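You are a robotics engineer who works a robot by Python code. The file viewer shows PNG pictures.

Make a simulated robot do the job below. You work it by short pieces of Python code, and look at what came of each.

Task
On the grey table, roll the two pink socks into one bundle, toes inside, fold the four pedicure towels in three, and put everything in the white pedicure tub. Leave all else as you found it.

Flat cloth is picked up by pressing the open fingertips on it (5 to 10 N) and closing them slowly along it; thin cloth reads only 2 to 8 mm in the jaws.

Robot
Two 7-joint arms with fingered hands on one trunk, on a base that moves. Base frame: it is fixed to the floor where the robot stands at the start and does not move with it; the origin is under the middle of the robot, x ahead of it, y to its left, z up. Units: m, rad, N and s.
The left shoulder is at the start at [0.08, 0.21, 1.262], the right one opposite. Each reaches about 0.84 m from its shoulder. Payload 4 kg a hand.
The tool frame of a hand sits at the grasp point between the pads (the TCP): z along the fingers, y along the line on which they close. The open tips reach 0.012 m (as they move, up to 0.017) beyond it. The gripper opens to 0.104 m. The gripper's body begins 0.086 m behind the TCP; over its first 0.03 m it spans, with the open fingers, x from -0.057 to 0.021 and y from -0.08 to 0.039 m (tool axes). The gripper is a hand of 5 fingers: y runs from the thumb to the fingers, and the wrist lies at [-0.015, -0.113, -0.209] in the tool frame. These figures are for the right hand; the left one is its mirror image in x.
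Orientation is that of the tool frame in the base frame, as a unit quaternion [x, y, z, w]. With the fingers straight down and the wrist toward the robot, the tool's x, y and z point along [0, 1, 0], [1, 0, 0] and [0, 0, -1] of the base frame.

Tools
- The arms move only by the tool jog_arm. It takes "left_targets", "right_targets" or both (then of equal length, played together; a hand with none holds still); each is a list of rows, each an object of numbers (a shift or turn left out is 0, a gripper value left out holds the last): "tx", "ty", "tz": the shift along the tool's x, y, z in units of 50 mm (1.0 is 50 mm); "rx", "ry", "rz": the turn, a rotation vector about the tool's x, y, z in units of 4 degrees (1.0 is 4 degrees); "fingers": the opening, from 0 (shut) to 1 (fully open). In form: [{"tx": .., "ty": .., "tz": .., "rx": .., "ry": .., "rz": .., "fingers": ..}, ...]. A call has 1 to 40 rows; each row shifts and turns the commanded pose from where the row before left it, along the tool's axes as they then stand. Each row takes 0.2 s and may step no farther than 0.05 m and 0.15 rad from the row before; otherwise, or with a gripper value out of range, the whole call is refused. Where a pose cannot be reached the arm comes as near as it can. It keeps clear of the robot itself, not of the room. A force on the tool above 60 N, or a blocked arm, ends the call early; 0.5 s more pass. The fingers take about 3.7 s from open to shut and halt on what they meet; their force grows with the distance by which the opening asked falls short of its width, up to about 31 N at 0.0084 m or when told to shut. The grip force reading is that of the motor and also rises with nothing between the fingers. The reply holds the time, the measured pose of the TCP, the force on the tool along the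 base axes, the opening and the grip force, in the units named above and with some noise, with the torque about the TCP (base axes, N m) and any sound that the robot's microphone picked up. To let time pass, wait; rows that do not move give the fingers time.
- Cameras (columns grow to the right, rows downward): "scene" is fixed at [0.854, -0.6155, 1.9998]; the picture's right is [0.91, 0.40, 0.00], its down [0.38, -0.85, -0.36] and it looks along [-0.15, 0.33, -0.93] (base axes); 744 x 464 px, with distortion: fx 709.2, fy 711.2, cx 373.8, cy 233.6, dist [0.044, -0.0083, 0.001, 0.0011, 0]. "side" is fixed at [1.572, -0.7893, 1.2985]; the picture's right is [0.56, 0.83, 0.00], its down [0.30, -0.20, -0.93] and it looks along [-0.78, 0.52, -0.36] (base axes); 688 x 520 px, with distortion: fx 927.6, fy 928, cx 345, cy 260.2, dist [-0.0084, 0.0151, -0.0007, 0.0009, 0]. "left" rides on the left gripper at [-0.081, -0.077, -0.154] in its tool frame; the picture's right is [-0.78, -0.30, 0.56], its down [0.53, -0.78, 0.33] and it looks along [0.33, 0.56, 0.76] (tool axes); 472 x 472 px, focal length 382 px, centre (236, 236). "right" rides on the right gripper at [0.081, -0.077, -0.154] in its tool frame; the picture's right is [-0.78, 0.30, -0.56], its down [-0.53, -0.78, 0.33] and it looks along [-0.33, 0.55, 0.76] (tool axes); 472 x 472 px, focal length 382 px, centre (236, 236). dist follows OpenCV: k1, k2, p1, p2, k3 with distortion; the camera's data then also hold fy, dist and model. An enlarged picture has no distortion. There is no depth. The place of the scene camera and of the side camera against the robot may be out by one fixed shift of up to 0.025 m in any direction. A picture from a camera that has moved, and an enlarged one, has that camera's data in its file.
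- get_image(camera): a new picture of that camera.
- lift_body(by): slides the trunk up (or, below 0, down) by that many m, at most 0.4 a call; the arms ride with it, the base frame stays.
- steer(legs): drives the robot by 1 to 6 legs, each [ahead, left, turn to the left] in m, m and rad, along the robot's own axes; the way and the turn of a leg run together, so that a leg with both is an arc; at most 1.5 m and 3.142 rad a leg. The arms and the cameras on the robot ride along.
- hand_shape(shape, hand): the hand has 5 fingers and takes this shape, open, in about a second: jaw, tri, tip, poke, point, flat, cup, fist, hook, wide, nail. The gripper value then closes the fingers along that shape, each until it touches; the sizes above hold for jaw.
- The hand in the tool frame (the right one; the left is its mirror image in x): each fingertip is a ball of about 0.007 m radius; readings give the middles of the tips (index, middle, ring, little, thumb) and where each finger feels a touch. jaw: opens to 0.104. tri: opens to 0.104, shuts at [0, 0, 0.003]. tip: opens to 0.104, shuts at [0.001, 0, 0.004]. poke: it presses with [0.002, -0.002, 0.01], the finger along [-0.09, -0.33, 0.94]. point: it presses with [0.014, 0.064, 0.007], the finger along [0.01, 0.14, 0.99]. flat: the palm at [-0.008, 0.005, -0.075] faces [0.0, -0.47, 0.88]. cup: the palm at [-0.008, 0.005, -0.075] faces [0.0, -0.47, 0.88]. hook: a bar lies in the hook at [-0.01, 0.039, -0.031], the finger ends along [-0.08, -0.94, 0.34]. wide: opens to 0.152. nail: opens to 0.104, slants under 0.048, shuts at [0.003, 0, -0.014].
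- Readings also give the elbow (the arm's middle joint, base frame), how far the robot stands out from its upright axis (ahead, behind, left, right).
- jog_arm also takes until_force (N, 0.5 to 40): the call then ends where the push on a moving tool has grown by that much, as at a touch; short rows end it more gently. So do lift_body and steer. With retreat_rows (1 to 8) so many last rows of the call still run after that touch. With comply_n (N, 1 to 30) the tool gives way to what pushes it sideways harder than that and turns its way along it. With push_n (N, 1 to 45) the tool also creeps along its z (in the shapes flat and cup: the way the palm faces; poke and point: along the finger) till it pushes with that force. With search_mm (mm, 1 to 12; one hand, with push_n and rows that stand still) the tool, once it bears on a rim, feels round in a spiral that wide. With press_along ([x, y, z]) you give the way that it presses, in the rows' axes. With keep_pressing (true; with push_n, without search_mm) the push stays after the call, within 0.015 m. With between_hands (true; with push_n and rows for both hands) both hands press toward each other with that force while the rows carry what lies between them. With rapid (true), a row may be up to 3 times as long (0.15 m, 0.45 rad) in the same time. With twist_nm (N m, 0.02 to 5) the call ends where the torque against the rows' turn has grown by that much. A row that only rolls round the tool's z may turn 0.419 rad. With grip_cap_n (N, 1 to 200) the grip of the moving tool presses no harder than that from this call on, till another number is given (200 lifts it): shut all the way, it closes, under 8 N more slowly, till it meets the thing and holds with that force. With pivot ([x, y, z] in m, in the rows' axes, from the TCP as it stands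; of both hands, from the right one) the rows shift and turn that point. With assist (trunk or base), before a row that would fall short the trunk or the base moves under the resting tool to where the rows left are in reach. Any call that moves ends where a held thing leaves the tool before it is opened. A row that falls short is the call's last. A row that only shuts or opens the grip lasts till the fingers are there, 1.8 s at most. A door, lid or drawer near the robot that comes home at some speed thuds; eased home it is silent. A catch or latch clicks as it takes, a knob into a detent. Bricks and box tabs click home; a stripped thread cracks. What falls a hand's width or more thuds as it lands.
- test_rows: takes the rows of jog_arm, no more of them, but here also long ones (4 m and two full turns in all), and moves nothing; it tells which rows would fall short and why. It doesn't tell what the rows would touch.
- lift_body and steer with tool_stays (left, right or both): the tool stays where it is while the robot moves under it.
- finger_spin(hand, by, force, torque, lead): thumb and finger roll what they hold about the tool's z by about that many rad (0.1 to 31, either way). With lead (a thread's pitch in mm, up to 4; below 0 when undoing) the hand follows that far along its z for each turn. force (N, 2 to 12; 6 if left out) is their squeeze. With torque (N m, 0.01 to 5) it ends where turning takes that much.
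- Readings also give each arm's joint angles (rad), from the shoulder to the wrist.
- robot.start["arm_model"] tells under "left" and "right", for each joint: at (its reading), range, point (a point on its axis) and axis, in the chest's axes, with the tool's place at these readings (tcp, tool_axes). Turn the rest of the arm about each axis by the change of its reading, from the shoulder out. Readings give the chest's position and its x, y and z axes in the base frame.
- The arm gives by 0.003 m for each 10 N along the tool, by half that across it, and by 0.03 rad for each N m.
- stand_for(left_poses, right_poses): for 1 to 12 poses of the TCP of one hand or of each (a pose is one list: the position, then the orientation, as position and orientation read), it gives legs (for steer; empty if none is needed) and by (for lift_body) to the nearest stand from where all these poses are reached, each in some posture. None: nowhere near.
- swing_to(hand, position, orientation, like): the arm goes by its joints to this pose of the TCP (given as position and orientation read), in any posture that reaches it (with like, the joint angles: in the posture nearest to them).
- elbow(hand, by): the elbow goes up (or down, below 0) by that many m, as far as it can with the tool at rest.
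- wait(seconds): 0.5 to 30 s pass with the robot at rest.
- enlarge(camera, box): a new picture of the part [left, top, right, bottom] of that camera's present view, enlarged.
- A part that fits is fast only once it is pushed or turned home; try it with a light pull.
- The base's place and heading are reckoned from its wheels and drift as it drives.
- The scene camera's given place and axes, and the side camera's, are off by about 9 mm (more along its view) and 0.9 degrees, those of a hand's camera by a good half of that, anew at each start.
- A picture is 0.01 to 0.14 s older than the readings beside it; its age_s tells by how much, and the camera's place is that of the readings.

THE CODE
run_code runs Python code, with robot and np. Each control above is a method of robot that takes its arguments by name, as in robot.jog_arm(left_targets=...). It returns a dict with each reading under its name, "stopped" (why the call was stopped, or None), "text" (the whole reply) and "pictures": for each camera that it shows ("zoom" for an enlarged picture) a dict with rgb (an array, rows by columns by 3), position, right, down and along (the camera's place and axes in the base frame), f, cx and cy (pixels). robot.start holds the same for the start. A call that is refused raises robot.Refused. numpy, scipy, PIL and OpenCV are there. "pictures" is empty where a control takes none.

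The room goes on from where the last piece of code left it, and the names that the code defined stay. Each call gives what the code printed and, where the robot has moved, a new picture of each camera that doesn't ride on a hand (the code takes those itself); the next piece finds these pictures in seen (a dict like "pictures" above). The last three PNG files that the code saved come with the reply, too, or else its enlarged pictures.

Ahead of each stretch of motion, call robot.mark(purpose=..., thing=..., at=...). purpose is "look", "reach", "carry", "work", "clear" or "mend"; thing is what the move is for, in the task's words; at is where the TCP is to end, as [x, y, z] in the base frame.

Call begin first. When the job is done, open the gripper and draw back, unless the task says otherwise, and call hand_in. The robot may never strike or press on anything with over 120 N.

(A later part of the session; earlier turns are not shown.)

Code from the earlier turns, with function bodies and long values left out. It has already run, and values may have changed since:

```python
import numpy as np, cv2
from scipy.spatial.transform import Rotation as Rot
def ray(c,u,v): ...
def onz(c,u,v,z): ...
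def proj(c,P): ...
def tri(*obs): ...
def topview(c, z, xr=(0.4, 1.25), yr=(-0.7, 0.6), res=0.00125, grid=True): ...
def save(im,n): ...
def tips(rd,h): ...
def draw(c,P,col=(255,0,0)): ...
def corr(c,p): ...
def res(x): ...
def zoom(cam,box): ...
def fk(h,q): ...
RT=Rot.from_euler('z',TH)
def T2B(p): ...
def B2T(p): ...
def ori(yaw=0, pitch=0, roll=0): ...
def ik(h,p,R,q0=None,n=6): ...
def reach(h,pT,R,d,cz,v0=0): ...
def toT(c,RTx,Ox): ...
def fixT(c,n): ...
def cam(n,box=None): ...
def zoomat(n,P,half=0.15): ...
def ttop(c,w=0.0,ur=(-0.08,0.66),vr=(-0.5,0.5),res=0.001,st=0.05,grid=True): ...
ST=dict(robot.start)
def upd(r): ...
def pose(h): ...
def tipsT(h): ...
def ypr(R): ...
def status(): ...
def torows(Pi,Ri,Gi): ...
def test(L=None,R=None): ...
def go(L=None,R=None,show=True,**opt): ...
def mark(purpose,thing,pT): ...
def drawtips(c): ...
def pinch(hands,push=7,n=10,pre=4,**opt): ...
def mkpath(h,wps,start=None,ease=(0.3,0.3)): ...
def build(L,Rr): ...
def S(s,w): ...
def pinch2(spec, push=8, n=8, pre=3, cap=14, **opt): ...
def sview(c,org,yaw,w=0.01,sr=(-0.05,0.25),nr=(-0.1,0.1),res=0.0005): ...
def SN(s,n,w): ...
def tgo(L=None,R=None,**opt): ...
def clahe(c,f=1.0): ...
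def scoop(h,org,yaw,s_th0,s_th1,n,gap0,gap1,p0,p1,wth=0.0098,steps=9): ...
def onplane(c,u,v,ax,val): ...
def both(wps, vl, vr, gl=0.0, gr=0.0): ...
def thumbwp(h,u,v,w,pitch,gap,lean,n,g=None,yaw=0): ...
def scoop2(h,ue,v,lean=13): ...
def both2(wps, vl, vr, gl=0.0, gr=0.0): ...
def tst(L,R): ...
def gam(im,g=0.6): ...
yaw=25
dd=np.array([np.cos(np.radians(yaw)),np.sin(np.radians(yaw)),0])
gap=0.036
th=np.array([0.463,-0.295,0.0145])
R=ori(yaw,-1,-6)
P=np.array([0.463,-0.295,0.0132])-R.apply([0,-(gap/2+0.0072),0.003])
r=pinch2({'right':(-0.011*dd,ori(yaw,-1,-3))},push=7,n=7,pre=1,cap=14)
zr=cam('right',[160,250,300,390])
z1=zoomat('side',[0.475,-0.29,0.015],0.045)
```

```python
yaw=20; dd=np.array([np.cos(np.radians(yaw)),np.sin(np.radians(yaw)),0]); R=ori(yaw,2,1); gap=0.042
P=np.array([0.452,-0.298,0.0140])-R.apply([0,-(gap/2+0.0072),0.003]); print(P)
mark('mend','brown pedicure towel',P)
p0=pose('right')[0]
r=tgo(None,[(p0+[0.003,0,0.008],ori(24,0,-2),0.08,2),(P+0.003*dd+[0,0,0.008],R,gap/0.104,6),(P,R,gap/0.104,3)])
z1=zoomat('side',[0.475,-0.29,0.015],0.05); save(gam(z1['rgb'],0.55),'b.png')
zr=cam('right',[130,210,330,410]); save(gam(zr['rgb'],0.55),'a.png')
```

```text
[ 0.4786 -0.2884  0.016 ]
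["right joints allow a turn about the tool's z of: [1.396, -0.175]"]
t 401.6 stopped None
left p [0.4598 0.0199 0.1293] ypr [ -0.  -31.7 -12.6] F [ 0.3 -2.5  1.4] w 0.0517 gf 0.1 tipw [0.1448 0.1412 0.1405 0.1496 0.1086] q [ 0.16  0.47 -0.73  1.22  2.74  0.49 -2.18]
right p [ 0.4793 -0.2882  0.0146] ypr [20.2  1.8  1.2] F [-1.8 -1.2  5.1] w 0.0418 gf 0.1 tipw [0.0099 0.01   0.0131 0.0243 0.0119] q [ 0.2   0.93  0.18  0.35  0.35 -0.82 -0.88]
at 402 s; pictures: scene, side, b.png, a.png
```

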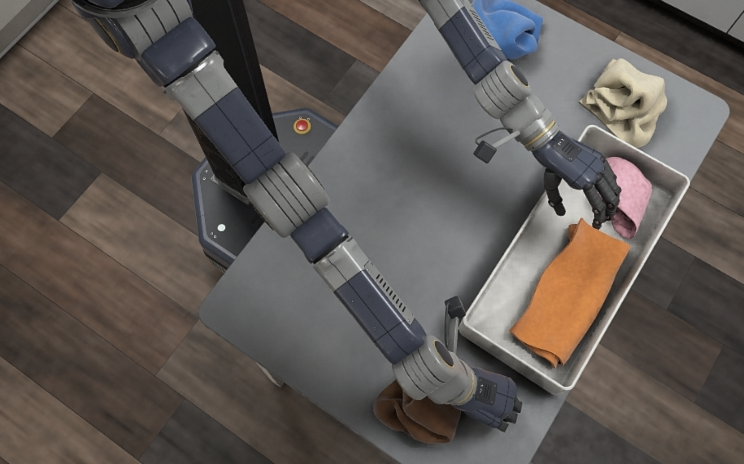

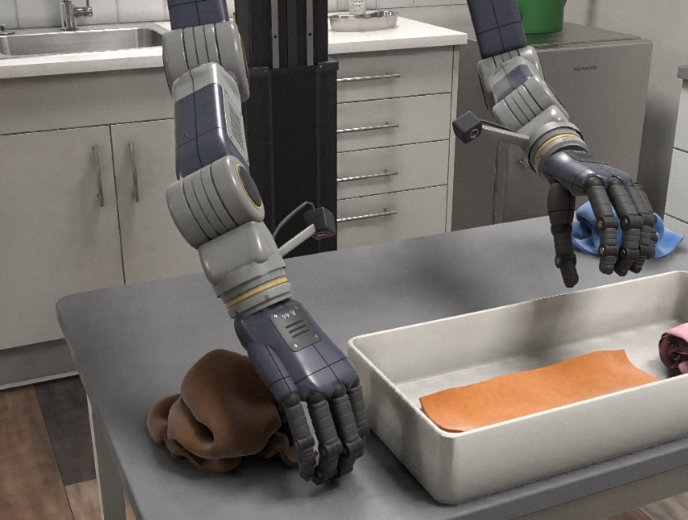

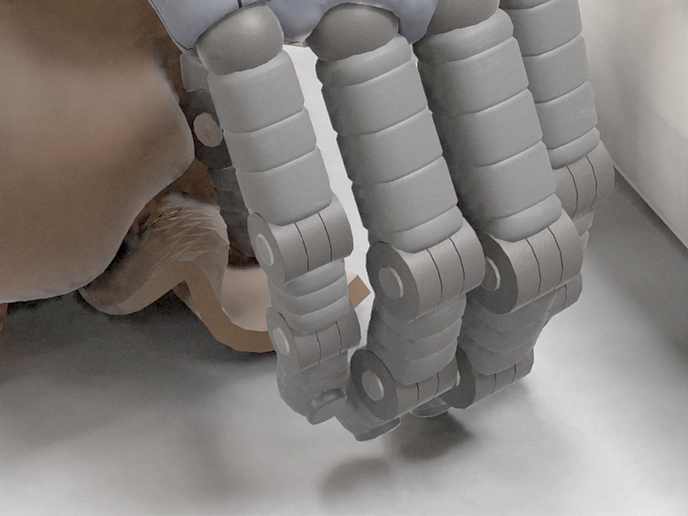

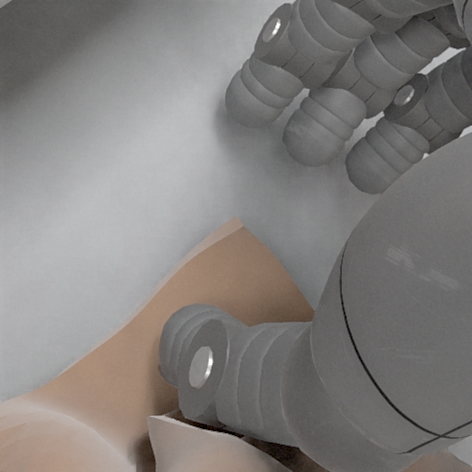

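```python
p,e=tri((z1,360,276),(zr,243,226)); print(p.round(4),e, tipsT('right').round(4))
```

```text
[ 0.479  -0.2879  0.0132] [0.0008, 0.0008] [[ 0.5033 -0.273   0.0099]
 [ 0.5089 -0.2882  0.01  ]
 [ 0.5156 -0.305   0.0131]
 [ 0.523  -0.3179  0.0243]
 [ 0.4527 -0.2981  0.0119]]
at 402 s; pictures: none, as the robot has not moved
```

```python
r=pinch2({'right':(-0.017*dd,ori(yaw,0,1))},push=7,n=8,pre=1,cap=14)
print(ST['right_fingertips'])
z1=zoomat('side',[0.465,-0.29,0.015],0.05); save(gam(z1['rgb'],0.55),'b.png')
zr=cam('right',[160,250,300,390]); save(gam(zr['rgb'],0.55),'a.png')
```

```text
['left_mean force: [-0.17, -2.5, 1.44]', 'right_mean force: [-0.56, -0.1, 7.5]']
t 404.3 stopped None
left p [0.4596 0.0199 0.1295] ypr [ -0.  -31.7 -12.6] F [ 0.2 -2.5  1.4] w 0.0517 gf 0.0 tipw [0.145  0.1414 0.1407 0.1498 0.1088] q [ 0.16  0.47 -0.73  1.22  2.74  0.49 -2.18]
right p [ 0.4635 -0.2942  0.0154] ypr [20.   0.1  0.8] F [-1.9  0.3  6.8] w 0.0 gf 13.9 tipw [0.0128 0.01   0.0149 0.0267 0.0123] q [ 0.2   0.82  0.19  0.54  0.37 -0.88 -0.88]
[[0.0053, -0.0011, 0.0026], [-0.0113, 0.0041, 0.0052], [-0.0279, 0.0004, 0.0001], [-0.0414, 0.0025, -0.0119], [0.0, -0.008, 0.0031]]
at 404 s; pictures: scene, side, b.png, a.png
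```

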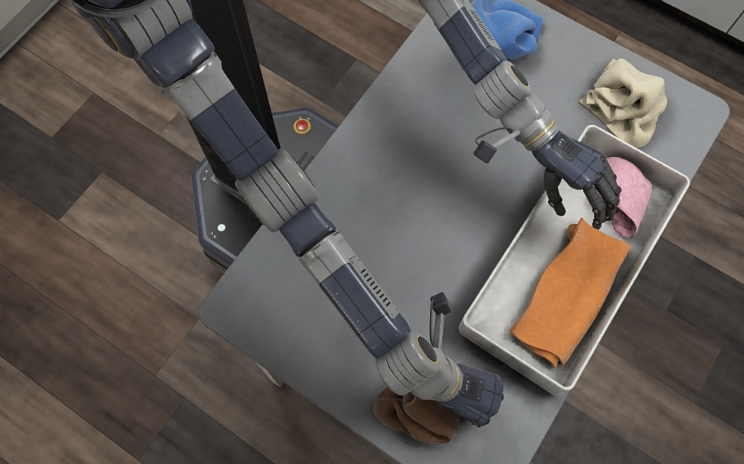

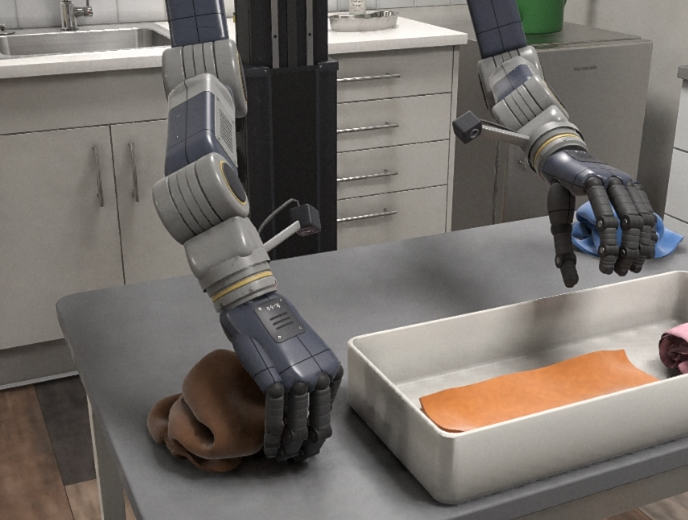

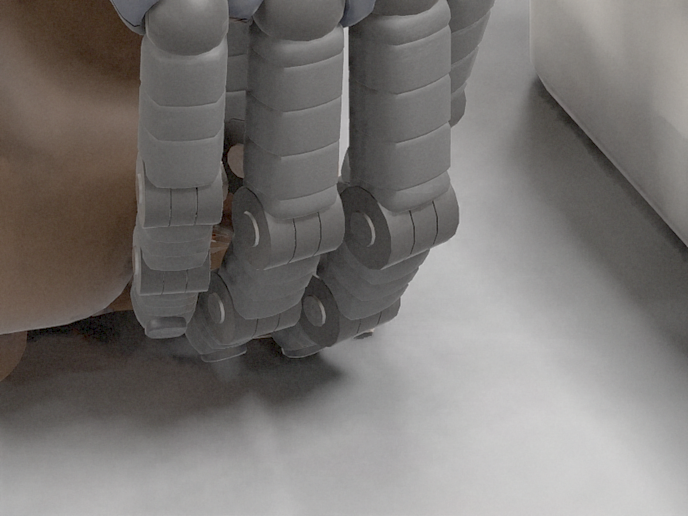

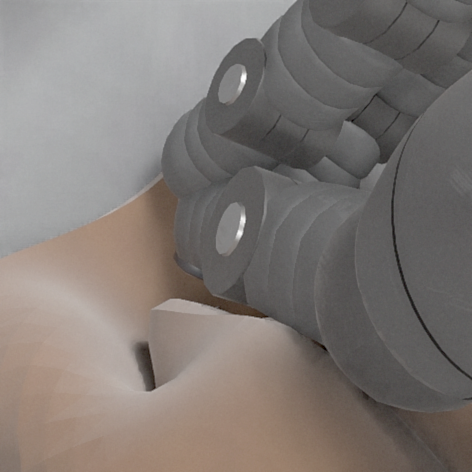

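```python
p0,R0_=pose('right')
mark('carry','brown pedicure towel',[0.27,-0.13,0.40])
r=tgo(None,[(p0+[0.004,0.002,0.045],ori(20,-5,0),0,5)])
print(ST['right_fingertips'])
z1=zoomat('side',[0.45,-0.31,0.03],0.08); save(gam(z1['rgb'],0.7),'b.png')
zr=cam('right',[100,220,350,470]); save(gam(zr['rgb'],0.6),'a.png')
```

```text
["right joints allow a turn about the tool's z of: [1.92, -0.524]"]
t 405.9 stopped None
left p [0.4603 0.0192 0.1294] ypr [ -0.  -31.6 -12.5] F [ 0.3 -2.3  1.1] w 0.0517 gf 0.1 tipw [0.1449 0.1413 0.1406 0.1497 0.1088] q [ 0.16  0.47 -0.73  1.22  2.74  0.49 -2.18]
right p [ 0.4665 -0.2921  0.0562] ypr [20.  -4.9 -0.1] F [-1.6 -0.4  0. ] w 0.0 gf 14.2 tipw [0.0535 0.0514 0.0562 0.0683 0.0526] q [ 0.19  0.74  0.2   0.78  0.4  -0.96 -0.87]
[[0.0053, -0.0011, 0.0026], [-0.0113, 0.0041, 0.0052], [-0.0279, 0.0004, 0.0001], [-0.0414, 0.0025, -0.0119], [-0.0009, -0.0069, 0.003]]
at 406 s; pictures: scene, side, b.png, a.png
```

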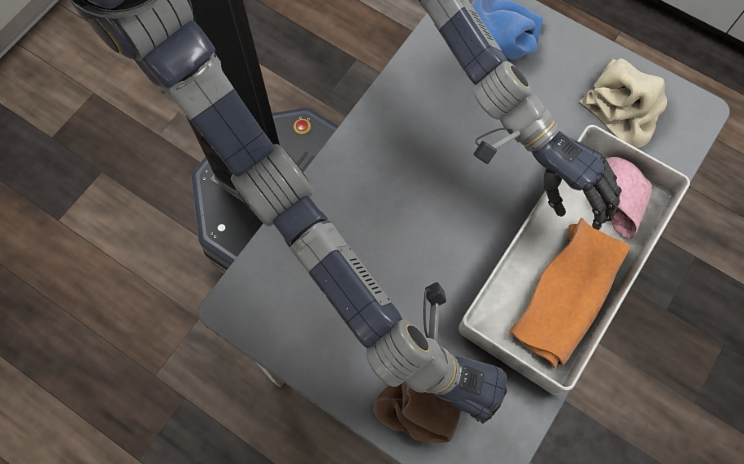

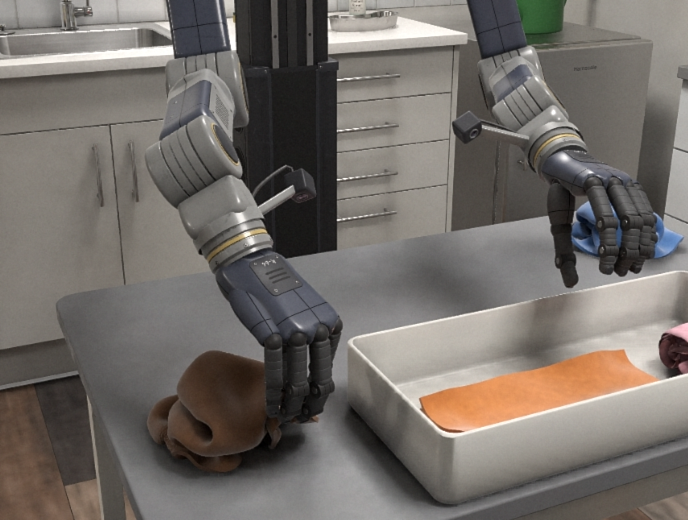

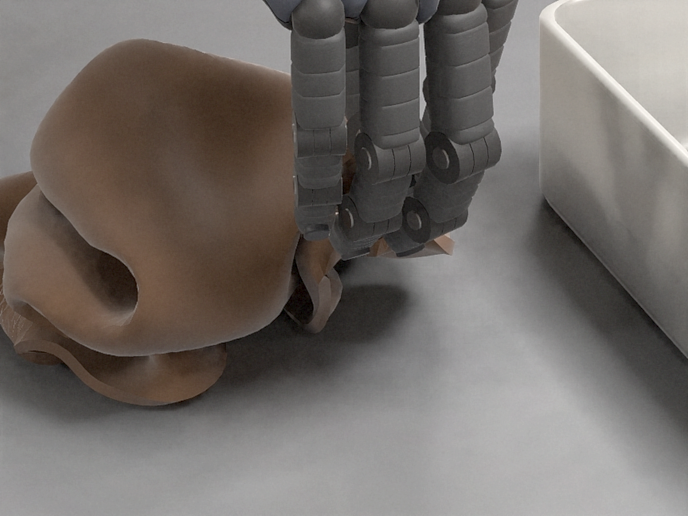

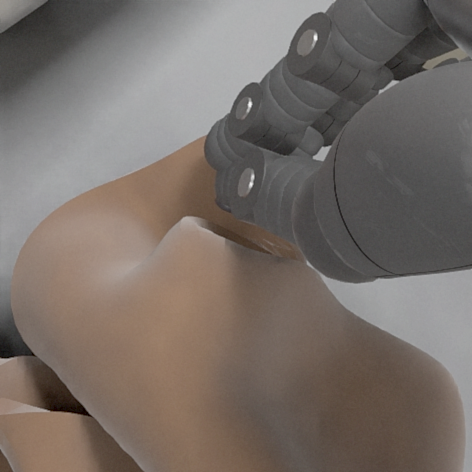

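```python
r=tgo(None,[([0.45,-0.30,0.13],ori(20,-14,0),0,5),([0.39,-0.305,0.25],ori(20,-28,0),0,6),([0.31,-0.25,0.36],ori(22,-42,0),0,6),([0.26,-0.11,0.42],ori(25,-50,0),0,7)])
```

```text
["right joints allow a turn about the tool's z of: [3.316, -4.363]"]
t 411.2 stopped None
left p [0.4604 0.0196 0.1292] ypr [ -0.  -31.7 -12.6] F [ 0.3 -2.2  1.3] w 0.0517 gf 0.0 tipw [0.1447 0.1411 0.1404 0.1495 0.1085] q [ 0.16  0.47 -0.73  1.22  2.74  0.49 -2.18]
right p [ 0.2599 -0.1092  0.4206] ypr [ 24.8 -50.2  -0. ] F [-2.8 -1.2 -1.7] w 0.0 gf 14.2 tipw [0.4172 0.4197 0.4208 0.4301 0.414 ] q [-0.12  0.22  0.13  2.42  0.48 -1.18 -0.26]
at 411 s; pictures: scene, side
```

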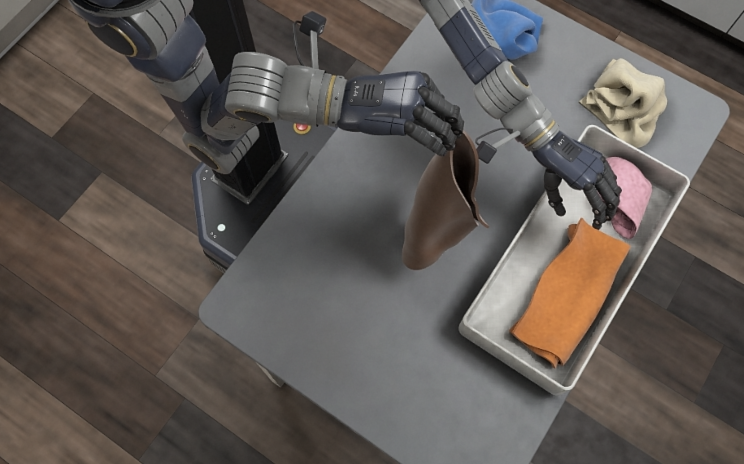

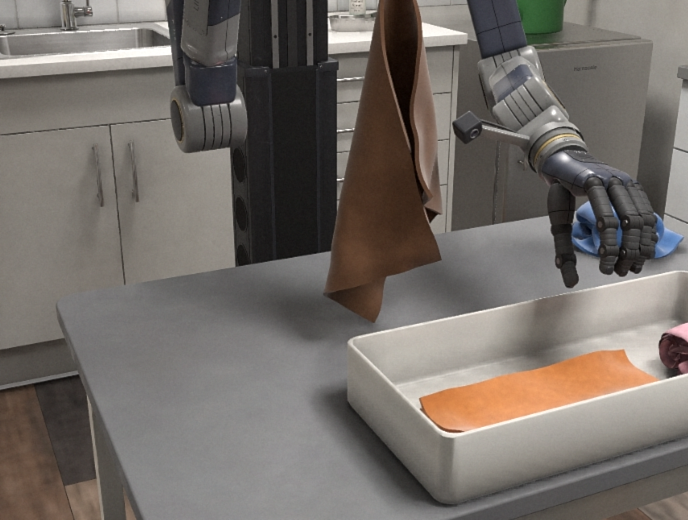

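```python
z1=cam('side',[220,0,656,330]); z3=cam('scene',[350,120,590,270]); save(gam(z1['rgb'],0.7),'a.png'); save(gam(z3['rgb'],0.7),'b.png')
zr=cam('right'); save(gam(zr['rgb'],0.7),'c.png')
```

```text
at 415 s; pictures: a.png, b.png, c.png
```

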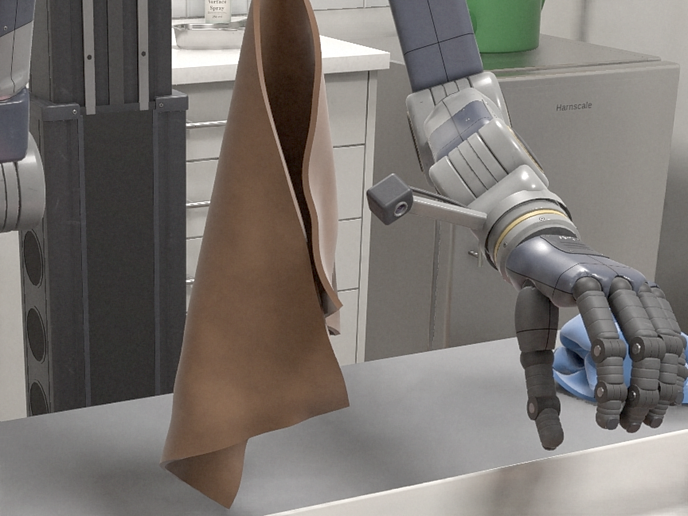

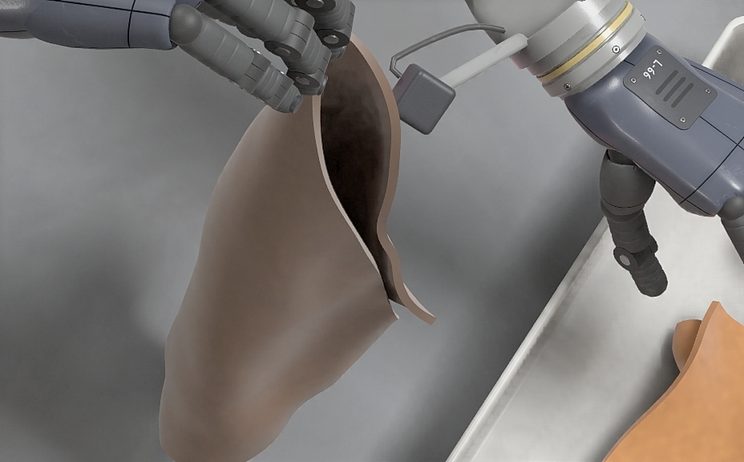

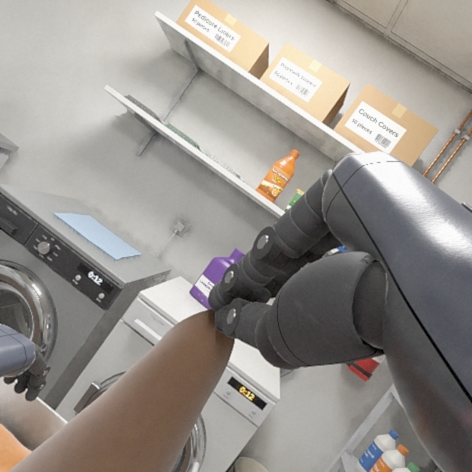

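```python
A=pose('right')[0]
def epi(c1,uv,c2,curve):
    # match a point of c1 to a polyline in c2
    best=None; curve=np.array(curve,float)
    for a,b_ in zip(curve[:-1],curve[1:]):
        for t in np.linspace(0,1,20):
            q=a+(b_-a)*t; p,e=tri((c1,*uv),(c2,*q))
            if best is None or e[0]<best[1]: best=(p,e[0])
    return best[0].round(3),best[1]
for nm,a,b_ in[('E',(340,305),(433,320)),('D',(349,405),(397,318))]:
    p,e=tri((z1,*a),(z3,*b_)); print(nm,p.round(3),e,np.linalg.norm(p-A).round(3))
cs=[(352,38),(385,80),(395,130),(392,190),(383,230),(393,260),(398,285),(433,320)]
for uv in[(328,285),(316,240),(308,170),(316,70)]: print('short edge',epi(z1,uv,z3,cs))
cl_=[(316,100),(322,160),(345,210),(378,268),(390,305),(397,318)]
for uv in[(335,360),(326,325),(315,275),(295,190),(268,100)]: print('long edge',epi(z1,uv,z3,cl_))
z1b=cam('side',[380,150,500,240]); save(gam(z1b['rgb'],0.6),'a.png')
```

```text
E [ 0.349 -0.1    0.191] [0.0012, 0.0012] 0.247
D [ 0.327 -0.075  0.109] [0.0002, 0.0002] 0.321
short edge (array([ 0.321, -0.092,  0.196]), 0.0)
short edge (array([ 0.32 , -0.101,  0.228]), 0.0)
short edge (array([ 0.31 , -0.104,  0.273]), 0.0)
short edge (array([ 0.296, -0.092,  0.336]), 0.0001)
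long edge (array([ 0.323, -0.085,  0.142]), 0.0)
long edge (array([ 0.32 , -0.092,  0.168]), 0.0001)
long edge (array([ 0.314, -0.098,  0.202]), 0.0001)
long edge (array([ 0.285, -0.099,  0.254]), 0.0)
long edge (array([ 0.282, -0.119,  0.316]), 0.0)
at 417 s; pictures: a.png
```

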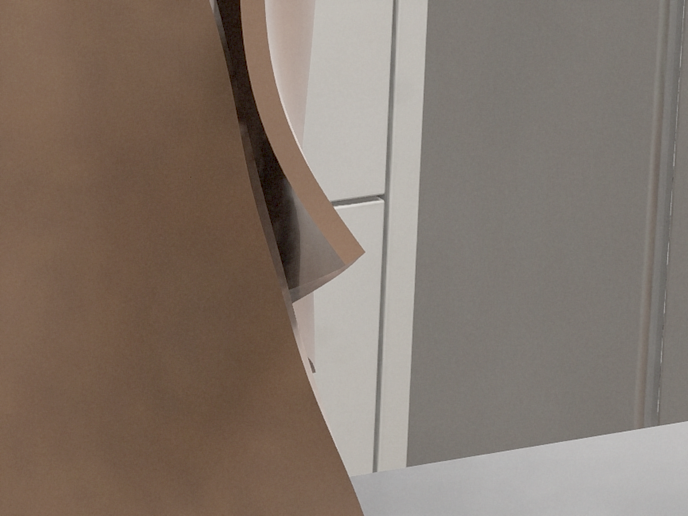

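```python
def chestT():
    return B2T(np.array(ST['chest position']))
def ikT(h,p,R,q0):
    return ik(h,np.array(p)-chestT(),R,q0=q0,n=1)
def fkT(h,q):
    p,Rm,x=fk(h,q); return p+chestT(),Rot.from_matrix(Rm),x
print(chestT(), fkT('left',ST['left_joint angles'])[0], pose('left')[0])
Rl=ori(-22,0,-78); Ep=np.array([0.315,-0.02,0.2]); Pp=Ep-0.10*Rl.apply([0,0,1]); print(Pp)
for q0 in([-1.0,0.7,1.3,1.6,0.8,-1.3,-0.2],[-0.4,0.5,0.5,1.4,1.0,-1.2,-0.2],[-1.6,0.9,2.2,1.6,0.8,-1.2,-0.2]):
    e,q=ikT('left',Pp,Rl,q0); print(round(e,3),q.round(2))
for yw in(75,90):
    e,q=ikT('right',[0.26,-0.08,0.42],ori(yw,-45,0),ST['right_joint angles']); print(round(e,3),q.round(2))
```

```text
[-0.1991 -0.0088  0.4929] [0.4588 0.0216 0.132 ] [0.4604 0.0196 0.1292]
[0.3516 0.0707 0.2208]
0.0 [-0.09  0.68  0.67  0.93  0.99 -1.71 -0.22]
0.0 [ 0.11  0.62  0.22  0.93  1.27 -1.59 -0.16]
0.0 [ 0.05  0.63  0.35  0.93  1.19 -1.62 -0.17]
0.0 [ 0.74  0.78 -0.65  1.77  1.75 -1.33 -0.72]
0.0 [ 0.65  0.9  -0.65  1.52  1.98 -1.5  -0.91]
at 417 s; pictures: none, as the robot has not moved
```

```python
Rl=ori(-28,0,-78); Pp=np.array([0.335,0.09,0.215])
e,q1=ikT('left',Pp,Rl,[-0.4,0.6,0.9,1.2,0.9,-1.5,-0.2]); print(e,q1.round(2))
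q0=np.array(ST['left_joint angles'])
for t in np.linspace(0,1,9):
    p,Rm,pts=fkT('left',q0+(q1-q0)*t); print(round(t,2),p.round(3),ypr(Rm).round(0),'cam',(p+Rm.apply([-0.081,-0.077,-0.154])).round(3),'thumb',(p+Rm.apply([0,-0.035,0.01])).round(3))
```

```text
0.0011508563441010337 [ 0.33  0.67 -0.14  0.83  1.49 -1.62 -0.21]
0.0 [0.459 0.022 0.132] [  0. -32. -13.] cam [ 0.305 -0.024  0.234] thumb [0.434 0.019 0.105]
0.12 [0.492 0.03  0.183] [  7. -41. -27.] cam [0.321 0.005 0.263] thumb [0.472 0.023 0.153]
0.25 [0.504 0.034 0.225] [ 12. -47. -41.] cam [0.324 0.037 0.285] thumb [0.488 0.024 0.194]
0.38 [0.5   0.034 0.252] [ 11. -48. -52.] cam [0.319 0.071 0.301] thumb [0.483 0.022 0.222]
0.5 [0.482 0.033 0.263] [  6. -46. -60.] cam [0.313 0.108 0.311] thumb [0.462 0.023 0.235]
0.62 [0.454 0.036 0.26 ] [ -2. -40. -64.] cam [0.309 0.145 0.318] thumb [0.43  0.028 0.234]
0.75 [0.419 0.046 0.246] [-11. -30. -68.] cam [0.31  0.182 0.323] thumb [0.389 0.043 0.226]
0.88 [0.379 0.064 0.229] [-20. -16. -72.] cam [0.318 0.216 0.327] thumb [0.345 0.066 0.217]
1.0 [0.335 0.09  0.215] [-28.   0. -78.] cam [0.33  0.244 0.326] thumb [0.299 0.098 0.213]
at 417 s; pictures: none, as the robot has not moved
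```

```python
def swing(h,p,R,like):
    r=upd(robot.swing_to(hand=h,position=[float(x) for x in T2B(p)],orientation=[float(x) for x in (RT*R).as_quat()],like=[float(x) for x in like])); return r
mark('reach','brown pedicure towel',[0.29,0.0,0.2])
r=swing('left',Pp,Rl,q1)
mark('work','brown pedicure towel',[0.26,-0.085,0.42])
r=tgo(None,[([0.26,-0.085,0.42],ori(88,-48,0),0,14)])
```

```text
["right joints allow a turn about the tool's z of: [3.84, -2.094]"]
t 424.0 stopped None
left p [0.3353 0.0897 0.2146] ypr [-28.1   0.1 -78. ] F [7.2 0.8 0.7] w 0.0517 gf 0.1 tipw [0.2199 0.2029 0.1869 0.1748 0.214 ] q [ 0.32  0.66 -0.11  0.85  1.47 -1.63 -0.2 ]
right p [ 0.2603 -0.0854  0.4196] ypr [ 88.3 -48.2  -0.2] F [-5.8 -2.6  1.6] w 0.0 gf 2.5 tipw [0.4171 0.4193 0.4225 0.4326 0.4108] q [ 0.18  0.75  0.1   1.56  1.61 -1.84 -0.84]
at 424 s; pictures: scene, side
```

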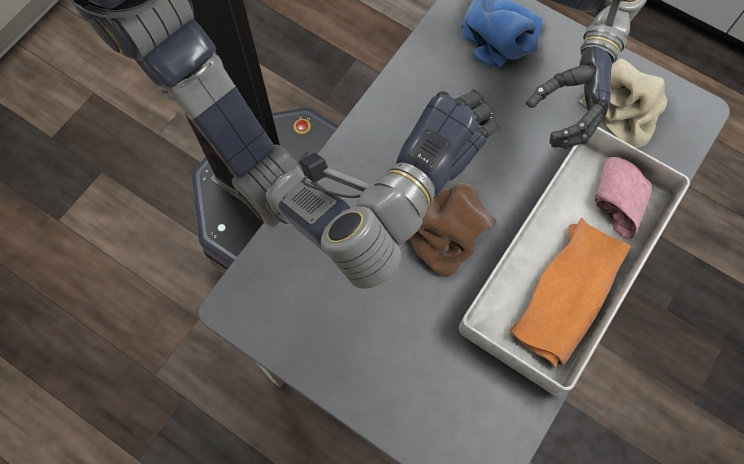

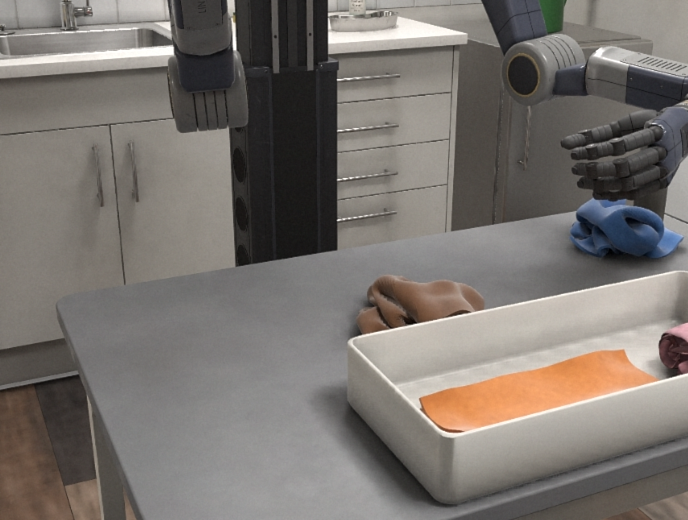

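```python
zl=cam('left'); z1=cam('side',[340,70,600,266]); z3=cam('scene',[410,80,590,192])
save(gam(zl['rgb'],0.7),'b.png');save(gam(z1['rgb'],0.7),'a.png');save(gam(z3['rgb'],0.7),'c.png')
```

```text
at 425 s; pictures: b.png, a.png, c.png
```

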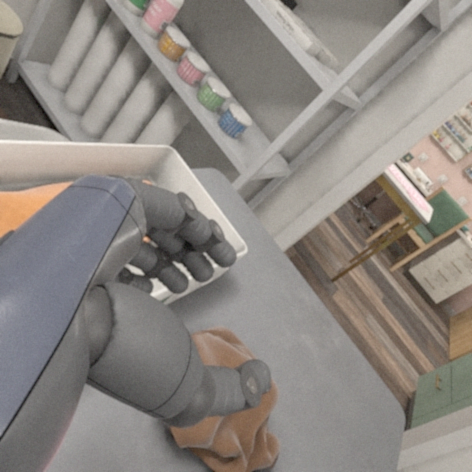

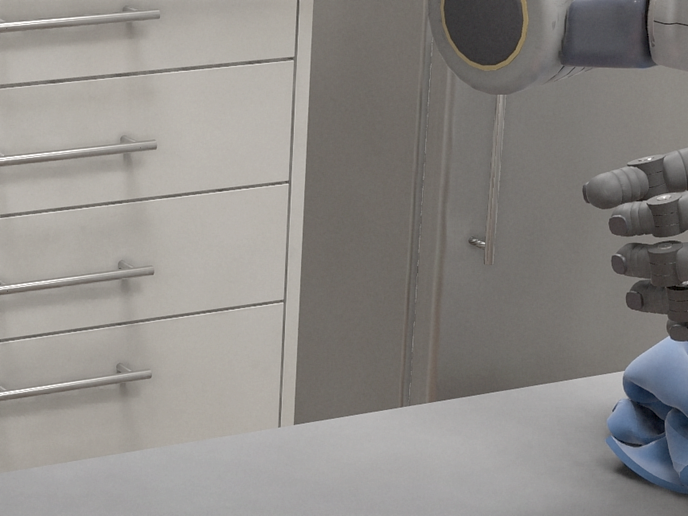

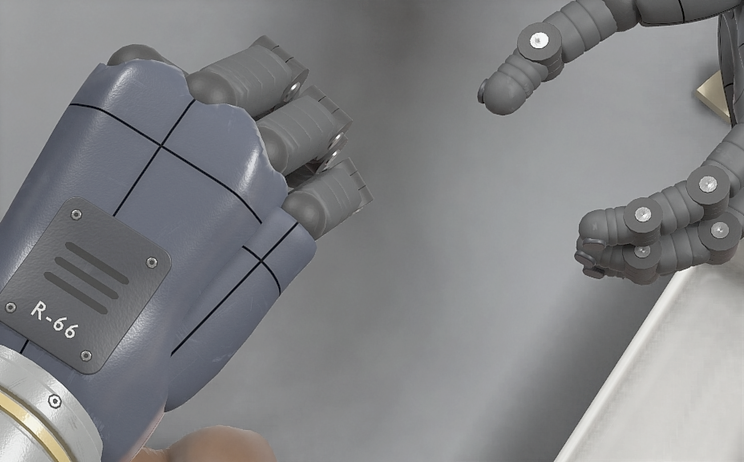

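```python
zl=cam('left',[150,310,312,472]); z1=cam('side',[340,240,510,368]); z3=cam('scene',[370,170,545,280])
save(gam(zl['rgb'],0.7),'b.png');save(gam(z1['rgb'],0.7),'a.png');save(gam(z3['rgb'],0.7),'c.png')
```

```text
at 427 s; pictures: b.png, a.png, c.png
```

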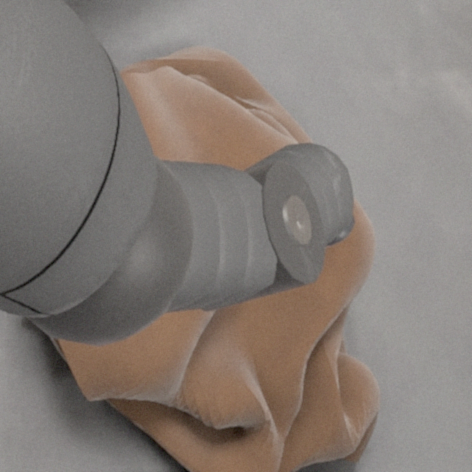

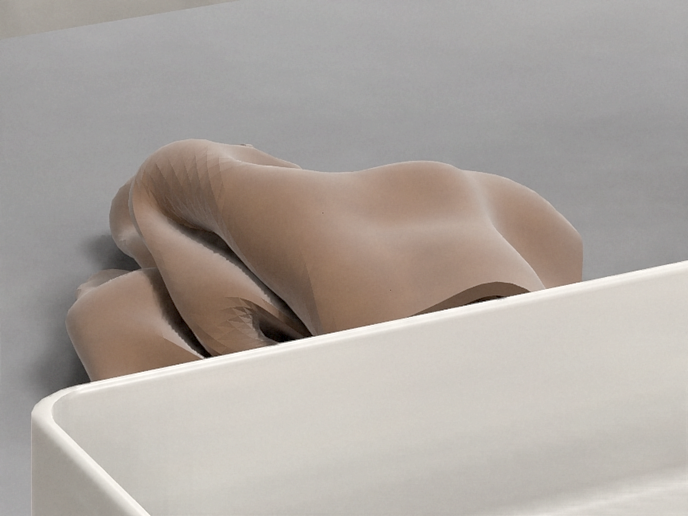

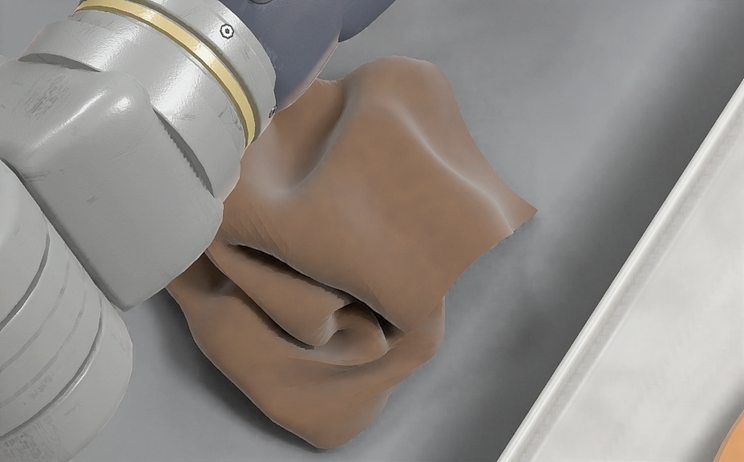

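```python
save(gam(ttop(z3,0.006,(0.17,0.41),(-0.2,0.06),0.0004,0.02),0.7),'c.png')
print(onz(z3,537,210,0.005).round(3))
cs=[(537,210),(513,233),(480,255),(445,295),(415,325)]
for uv in[(535,290),(500,283),(470,288),(420,313)]: print(epi(z1,uv,z3,cs))
cs=[(537,210),(490,165),(465,120),(447,75),(425,60),(385,57)]
for uv in[(582,270),(582,238),(550,203),(505,177)]: print(epi(z1,uv,z3,cs))
cs=[(513,233),(480,190),(440,165),(410,120),(385,95)]
for uv in[(520,265),(490,225),(480,190)]: print('ridge',epi(z1,uv,z3,cs))
```

```text
[ 0.344 -0.008  0.005]
(array([ 0.343, -0.041,  0.045]), 0.0002)
(array([ 0.339, -0.051,  0.048]), 0.0002)
(array([ 0.337, -0.059,  0.047]), 0.0001)
(array([ 0.334, -0.072,  0.041]), 0.0002)
(array([ 0.342, -0.026,  0.048]), 0.0)
(array([0.284, 0.013, 0.027]), 0.0)
(array([ 0.331, -0.03 ,  0.065]), 0.0)
(array([0.258, 0.002, 0.039]), 0.0002)
ridge (array([ 0.314, -0.028,  0.039]), 0.0)
ridge (array([ 0.303, -0.031,  0.047]), 0.0)
ridge (array([ 0.295, -0.03 ,  0.055]), 0.0)
at 427 s; pictures: c.png
```

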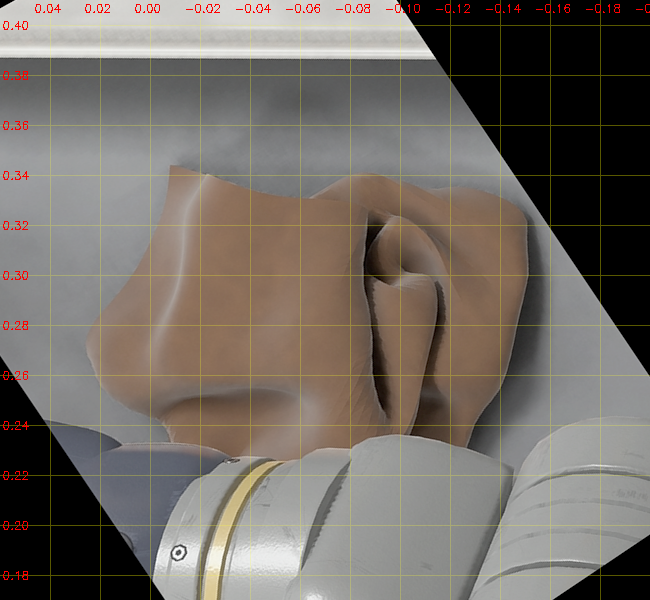

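```python
mark('mend','brown pedicure towel',[0.33,-0.025,0.04])
r=tgo([([0.30,0.15,0.20],ori(-15,0,-72),0.5,10)],[([0.29,-0.07,0.27],ori(70,-22,0),0.3,6),([0.315,-0.04,0.125],ori(55,4,-4),0.5,7)])
if r:
    zl=cam('left'); zr=cam('right'); save(gam(np.hstack([zl['rgb'],zr['rgb']]),0.7),'c.png')
```

```text
["left joints allow a turn about the tool's z of: [1.047, -2.443]", "right joints allow a turn about the tool's z of: [3.142, -1.92]"]
t 430.9 stopped None
left p [0.2999 0.1505 0.2007] ypr [-14.7  -0.  -72. ] F [ 6.6  0.9 -0.7] w 0.0517 gf 0.0 tipw [0.2055 0.189  0.1737 0.1634 0.1997] q [ 0.49  0.42 -0.06  1.23  1.35 -1.61 -0.13]
right p [ 0.3136 -0.0417  0.1252] ypr [54.9  4.2 -4. ] F [-1.5 -1.1 -0.6] w 0.0513 gf 0.1 tipw [0.1187 0.1202 0.1243 0.1374 0.124 ] q [-0.03  0.48 -0.31  1.48  0.42 -1.42 -0.6 ]
at 431 s; pictures: scene, side, c.png
```

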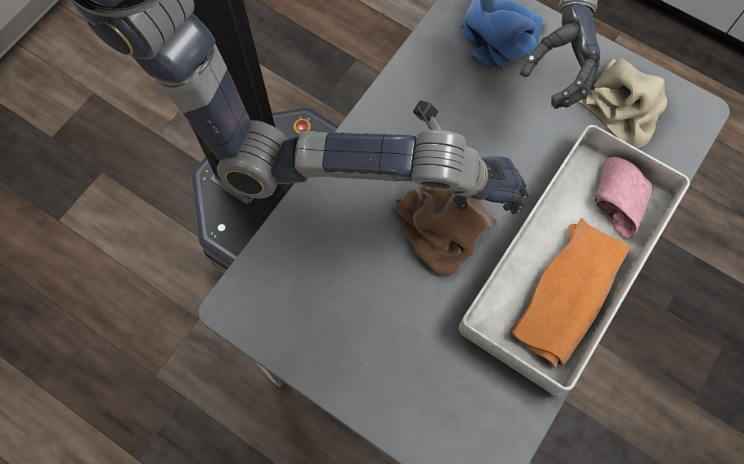

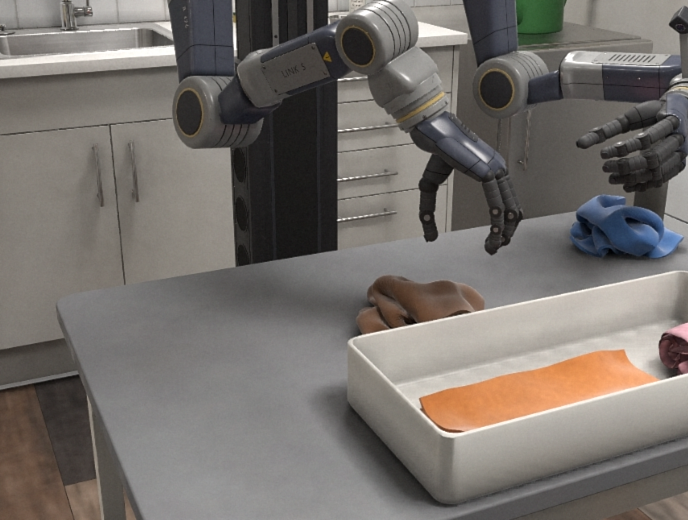

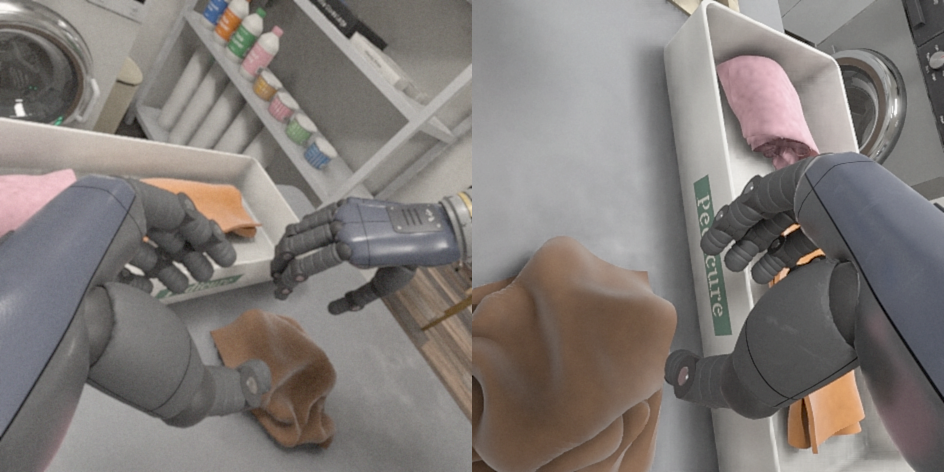

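```python
zl=cam('left',[190,290,330,430]); zr=cam('right',[40,215,240,415]); z3=zoomat('scene',[0.31,-0.04,0.03],0.06)
save(gam(np.hstack([zl['rgb'],zr['rgb']]),0.7),'c.png'); save(gam(z3['rgb'],0.7),'a.png')
```

```text
at 431 s; pictures: c.png, a.png
```

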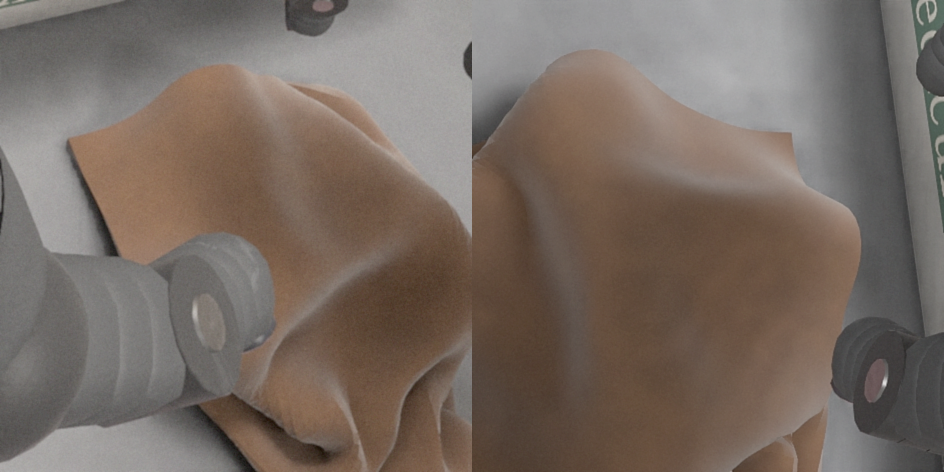

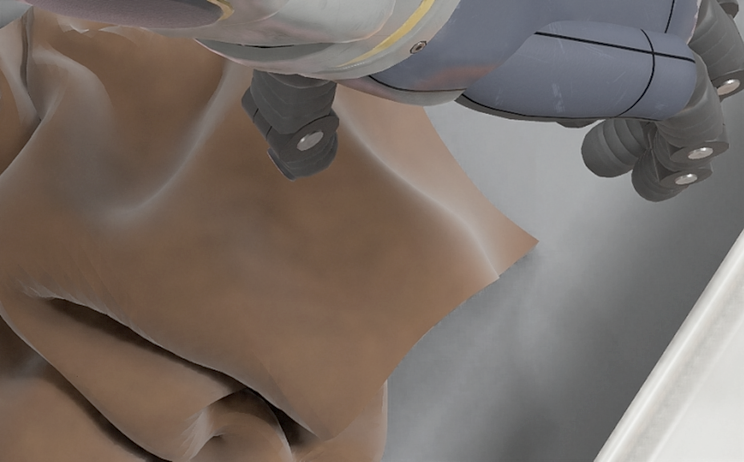

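```python
print('tip',tri((zl,69,139),(zr,320,133),(z3,539,241)))
cl1=[(69,139),(100,130),(140,110),(175,78),(200,66),(235,63),(250,72)]
for uv in[(499,277),(470,297),(430,330)]: print('far edge',epi(z3,uv,zl,cl1))
cl2=[(69,139),(90,190),(120,253)]
for uv in[(500,212),(470,180),(440,135)]: print('left edge',epi(z3,uv,zl,cl2))
cr2=[(320,133),(270,129),(220,115),(185,88),(150,60),(115,50),(85,62)]
for uv in[(500,212),(470,180),(440,135),(425,105)]: print('left edge r',epi(z3,uv,zr,cr2))
```

```text
tip (array([ 0.3468, -0.0066,  0.0059]), [0.0028, 0.0007, 0.0027])
far edge (array([ 0.344, -0.042,  0.052]), 0.0001)
far edge (array([ 0.34 , -0.05 ,  0.051]), 0.0)
far edge (array([ 0.338, -0.06 ,  0.044]), 0.0026)
left edge (array([ 0.332, -0.006,  0.004]), 0.0)
left edge (array([ 0.321, -0.003,  0.007]), 0.0)
left edge (array([0.308, 0.001, 0.011]), 0.0002)
left edge r (array([ 0.331,  0.001, -0.011]), 0.0)
left edge r (array([ 0.319,  0.005, -0.012]), 0.0)
left edge r (array([ 0.3  ,  0.042, -0.079]), 0.0001)
left edge r (array([ 0.302, -0.003,  0.031]), 0.0001)
at 431 s; pictures: none, as the robot has not moved
```

```python
yaw=5; dd=np.array([np.cos(np.radians(yaw)),np.sin(np.radians(yaw)),0]); R=ori(yaw,1,2); gap=0.040
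P=np.array([0.307,-0.017,0.0145])-R.apply([0,-(gap/2+0.0072),0.003]); print(P)
r=tgo(None,[(P+[-0.003,-0.002,0.06],ori(10,1,1),gap/0.104,7),(P+[0,0,0.004],R,gap/0.104,5)])
if r:
    zl=cam('left',[150,270,330,450]); zr=cam('right',[100,200,350,450]); save(gam(np.hstack([zl['rgb'],zr['rgb']]),0.6),'c.png')
```

```text
[ 0.3342 -0.0147  0.017 ]
['right_touch: [-, [-0.0119, 0.0602, -0.0339], -, -, -]', "right joints allow a turn about the tool's z of: [1.571, -1.92]"]
t 433.7 stopped None
left p [0.2997 0.1505 0.2007] ypr [-14.7  -0.  -72. ] F [ 6.7  1.2 -0.7] w 0.0517 gf 0.1 tipw [0.2055 0.189  0.1737 0.1634 0.1997] q [ 0.49  0.42 -0.06  1.23  1.35 -1.61 -0.13]
right p [ 0.3343 -0.0143  0.0211] ypr [5.  0.9 1.7] F [-1.7 -1.   3.2] w 0.0405 gf 0.1 tipw [0.0169 0.0167 0.0197 0.031  0.0184] q [-0.28  0.37 -0.26  1.23 -0.18 -1.01  0.53]
at 434 s; pictures: scene, side, c.png
```

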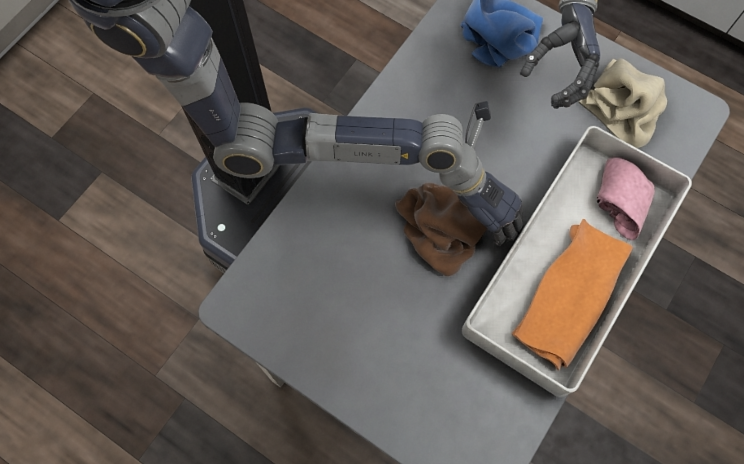

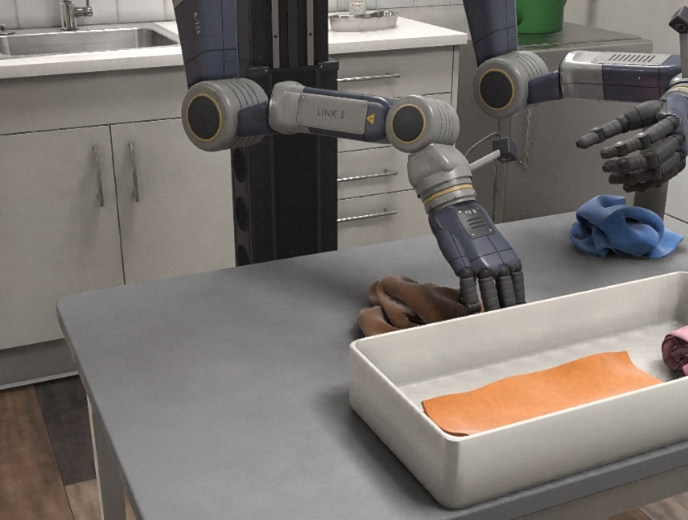

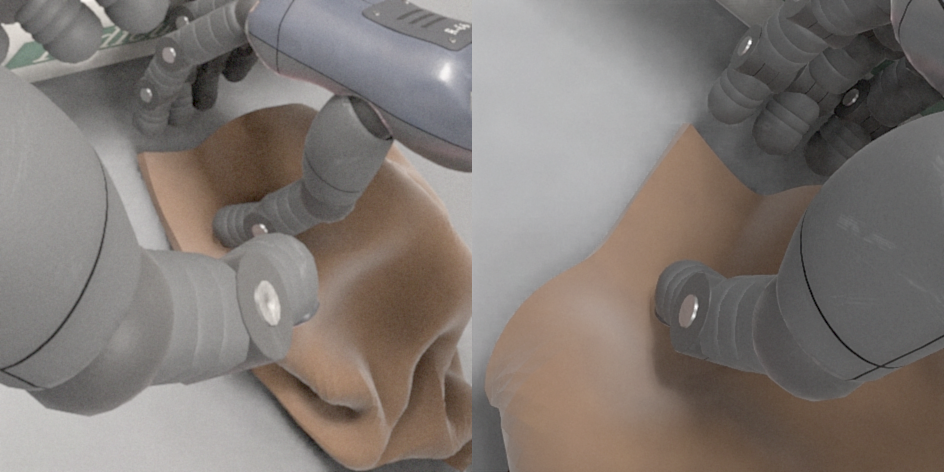

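```python
r=tgo(None,[(P+[-0.003,0,0.0],ori(yaw,1,3),0.34,2)],show=False)
r=pinch2({'right':(-0.014*dd,ori(yaw,0,4))},push=7,n=7,pre=2,cap=14)
print(ST['right_fingertips'])
zl=cam('left',[150,270,330,450]); zr=cam('right',[140,230,320,410]); save(gam(np.hstack([zl['rgb'],zr['rgb']]),0.6),'c.png')
```

```text
['left_mean force: [6.83, 0.09, -0.75]', 'right_mean force: [0.69, -1.56, 8.64]']
t 437.4 stopped None
left p [0.2996 0.1504 0.2008] ypr [-14.7  -0.  -72. ] F [ 6.8  1.2 -0.7] w 0.0517 gf 0.0 tipw [0.2056 0.1891 0.1738 0.1635 0.1998] q [ 0.49  0.42 -0.06  1.23  1.35 -1.61 -0.13]
right p [ 0.3194 -0.0147  0.0136] ypr [ 5.1 -0.6  4.2] F [ 1.  -1.2  9.5] w 0.0099 gf 13.8 tipw [0.0101 0.0099 0.0124 0.0221 0.0134] q [-0.27  0.3  -0.26  1.28 -0.17 -0.95  0.53]
[[0.0065, 0.0118, 0.0041], [-0.0109, 0.0112, 0.003], [-0.0287, 0.007, -0.0008], [-0.0416, 0.0083, -0.0115], [0.0013, -0.0039, 0.0002]]
at 437 s; pictures: scene, side, c.png
```

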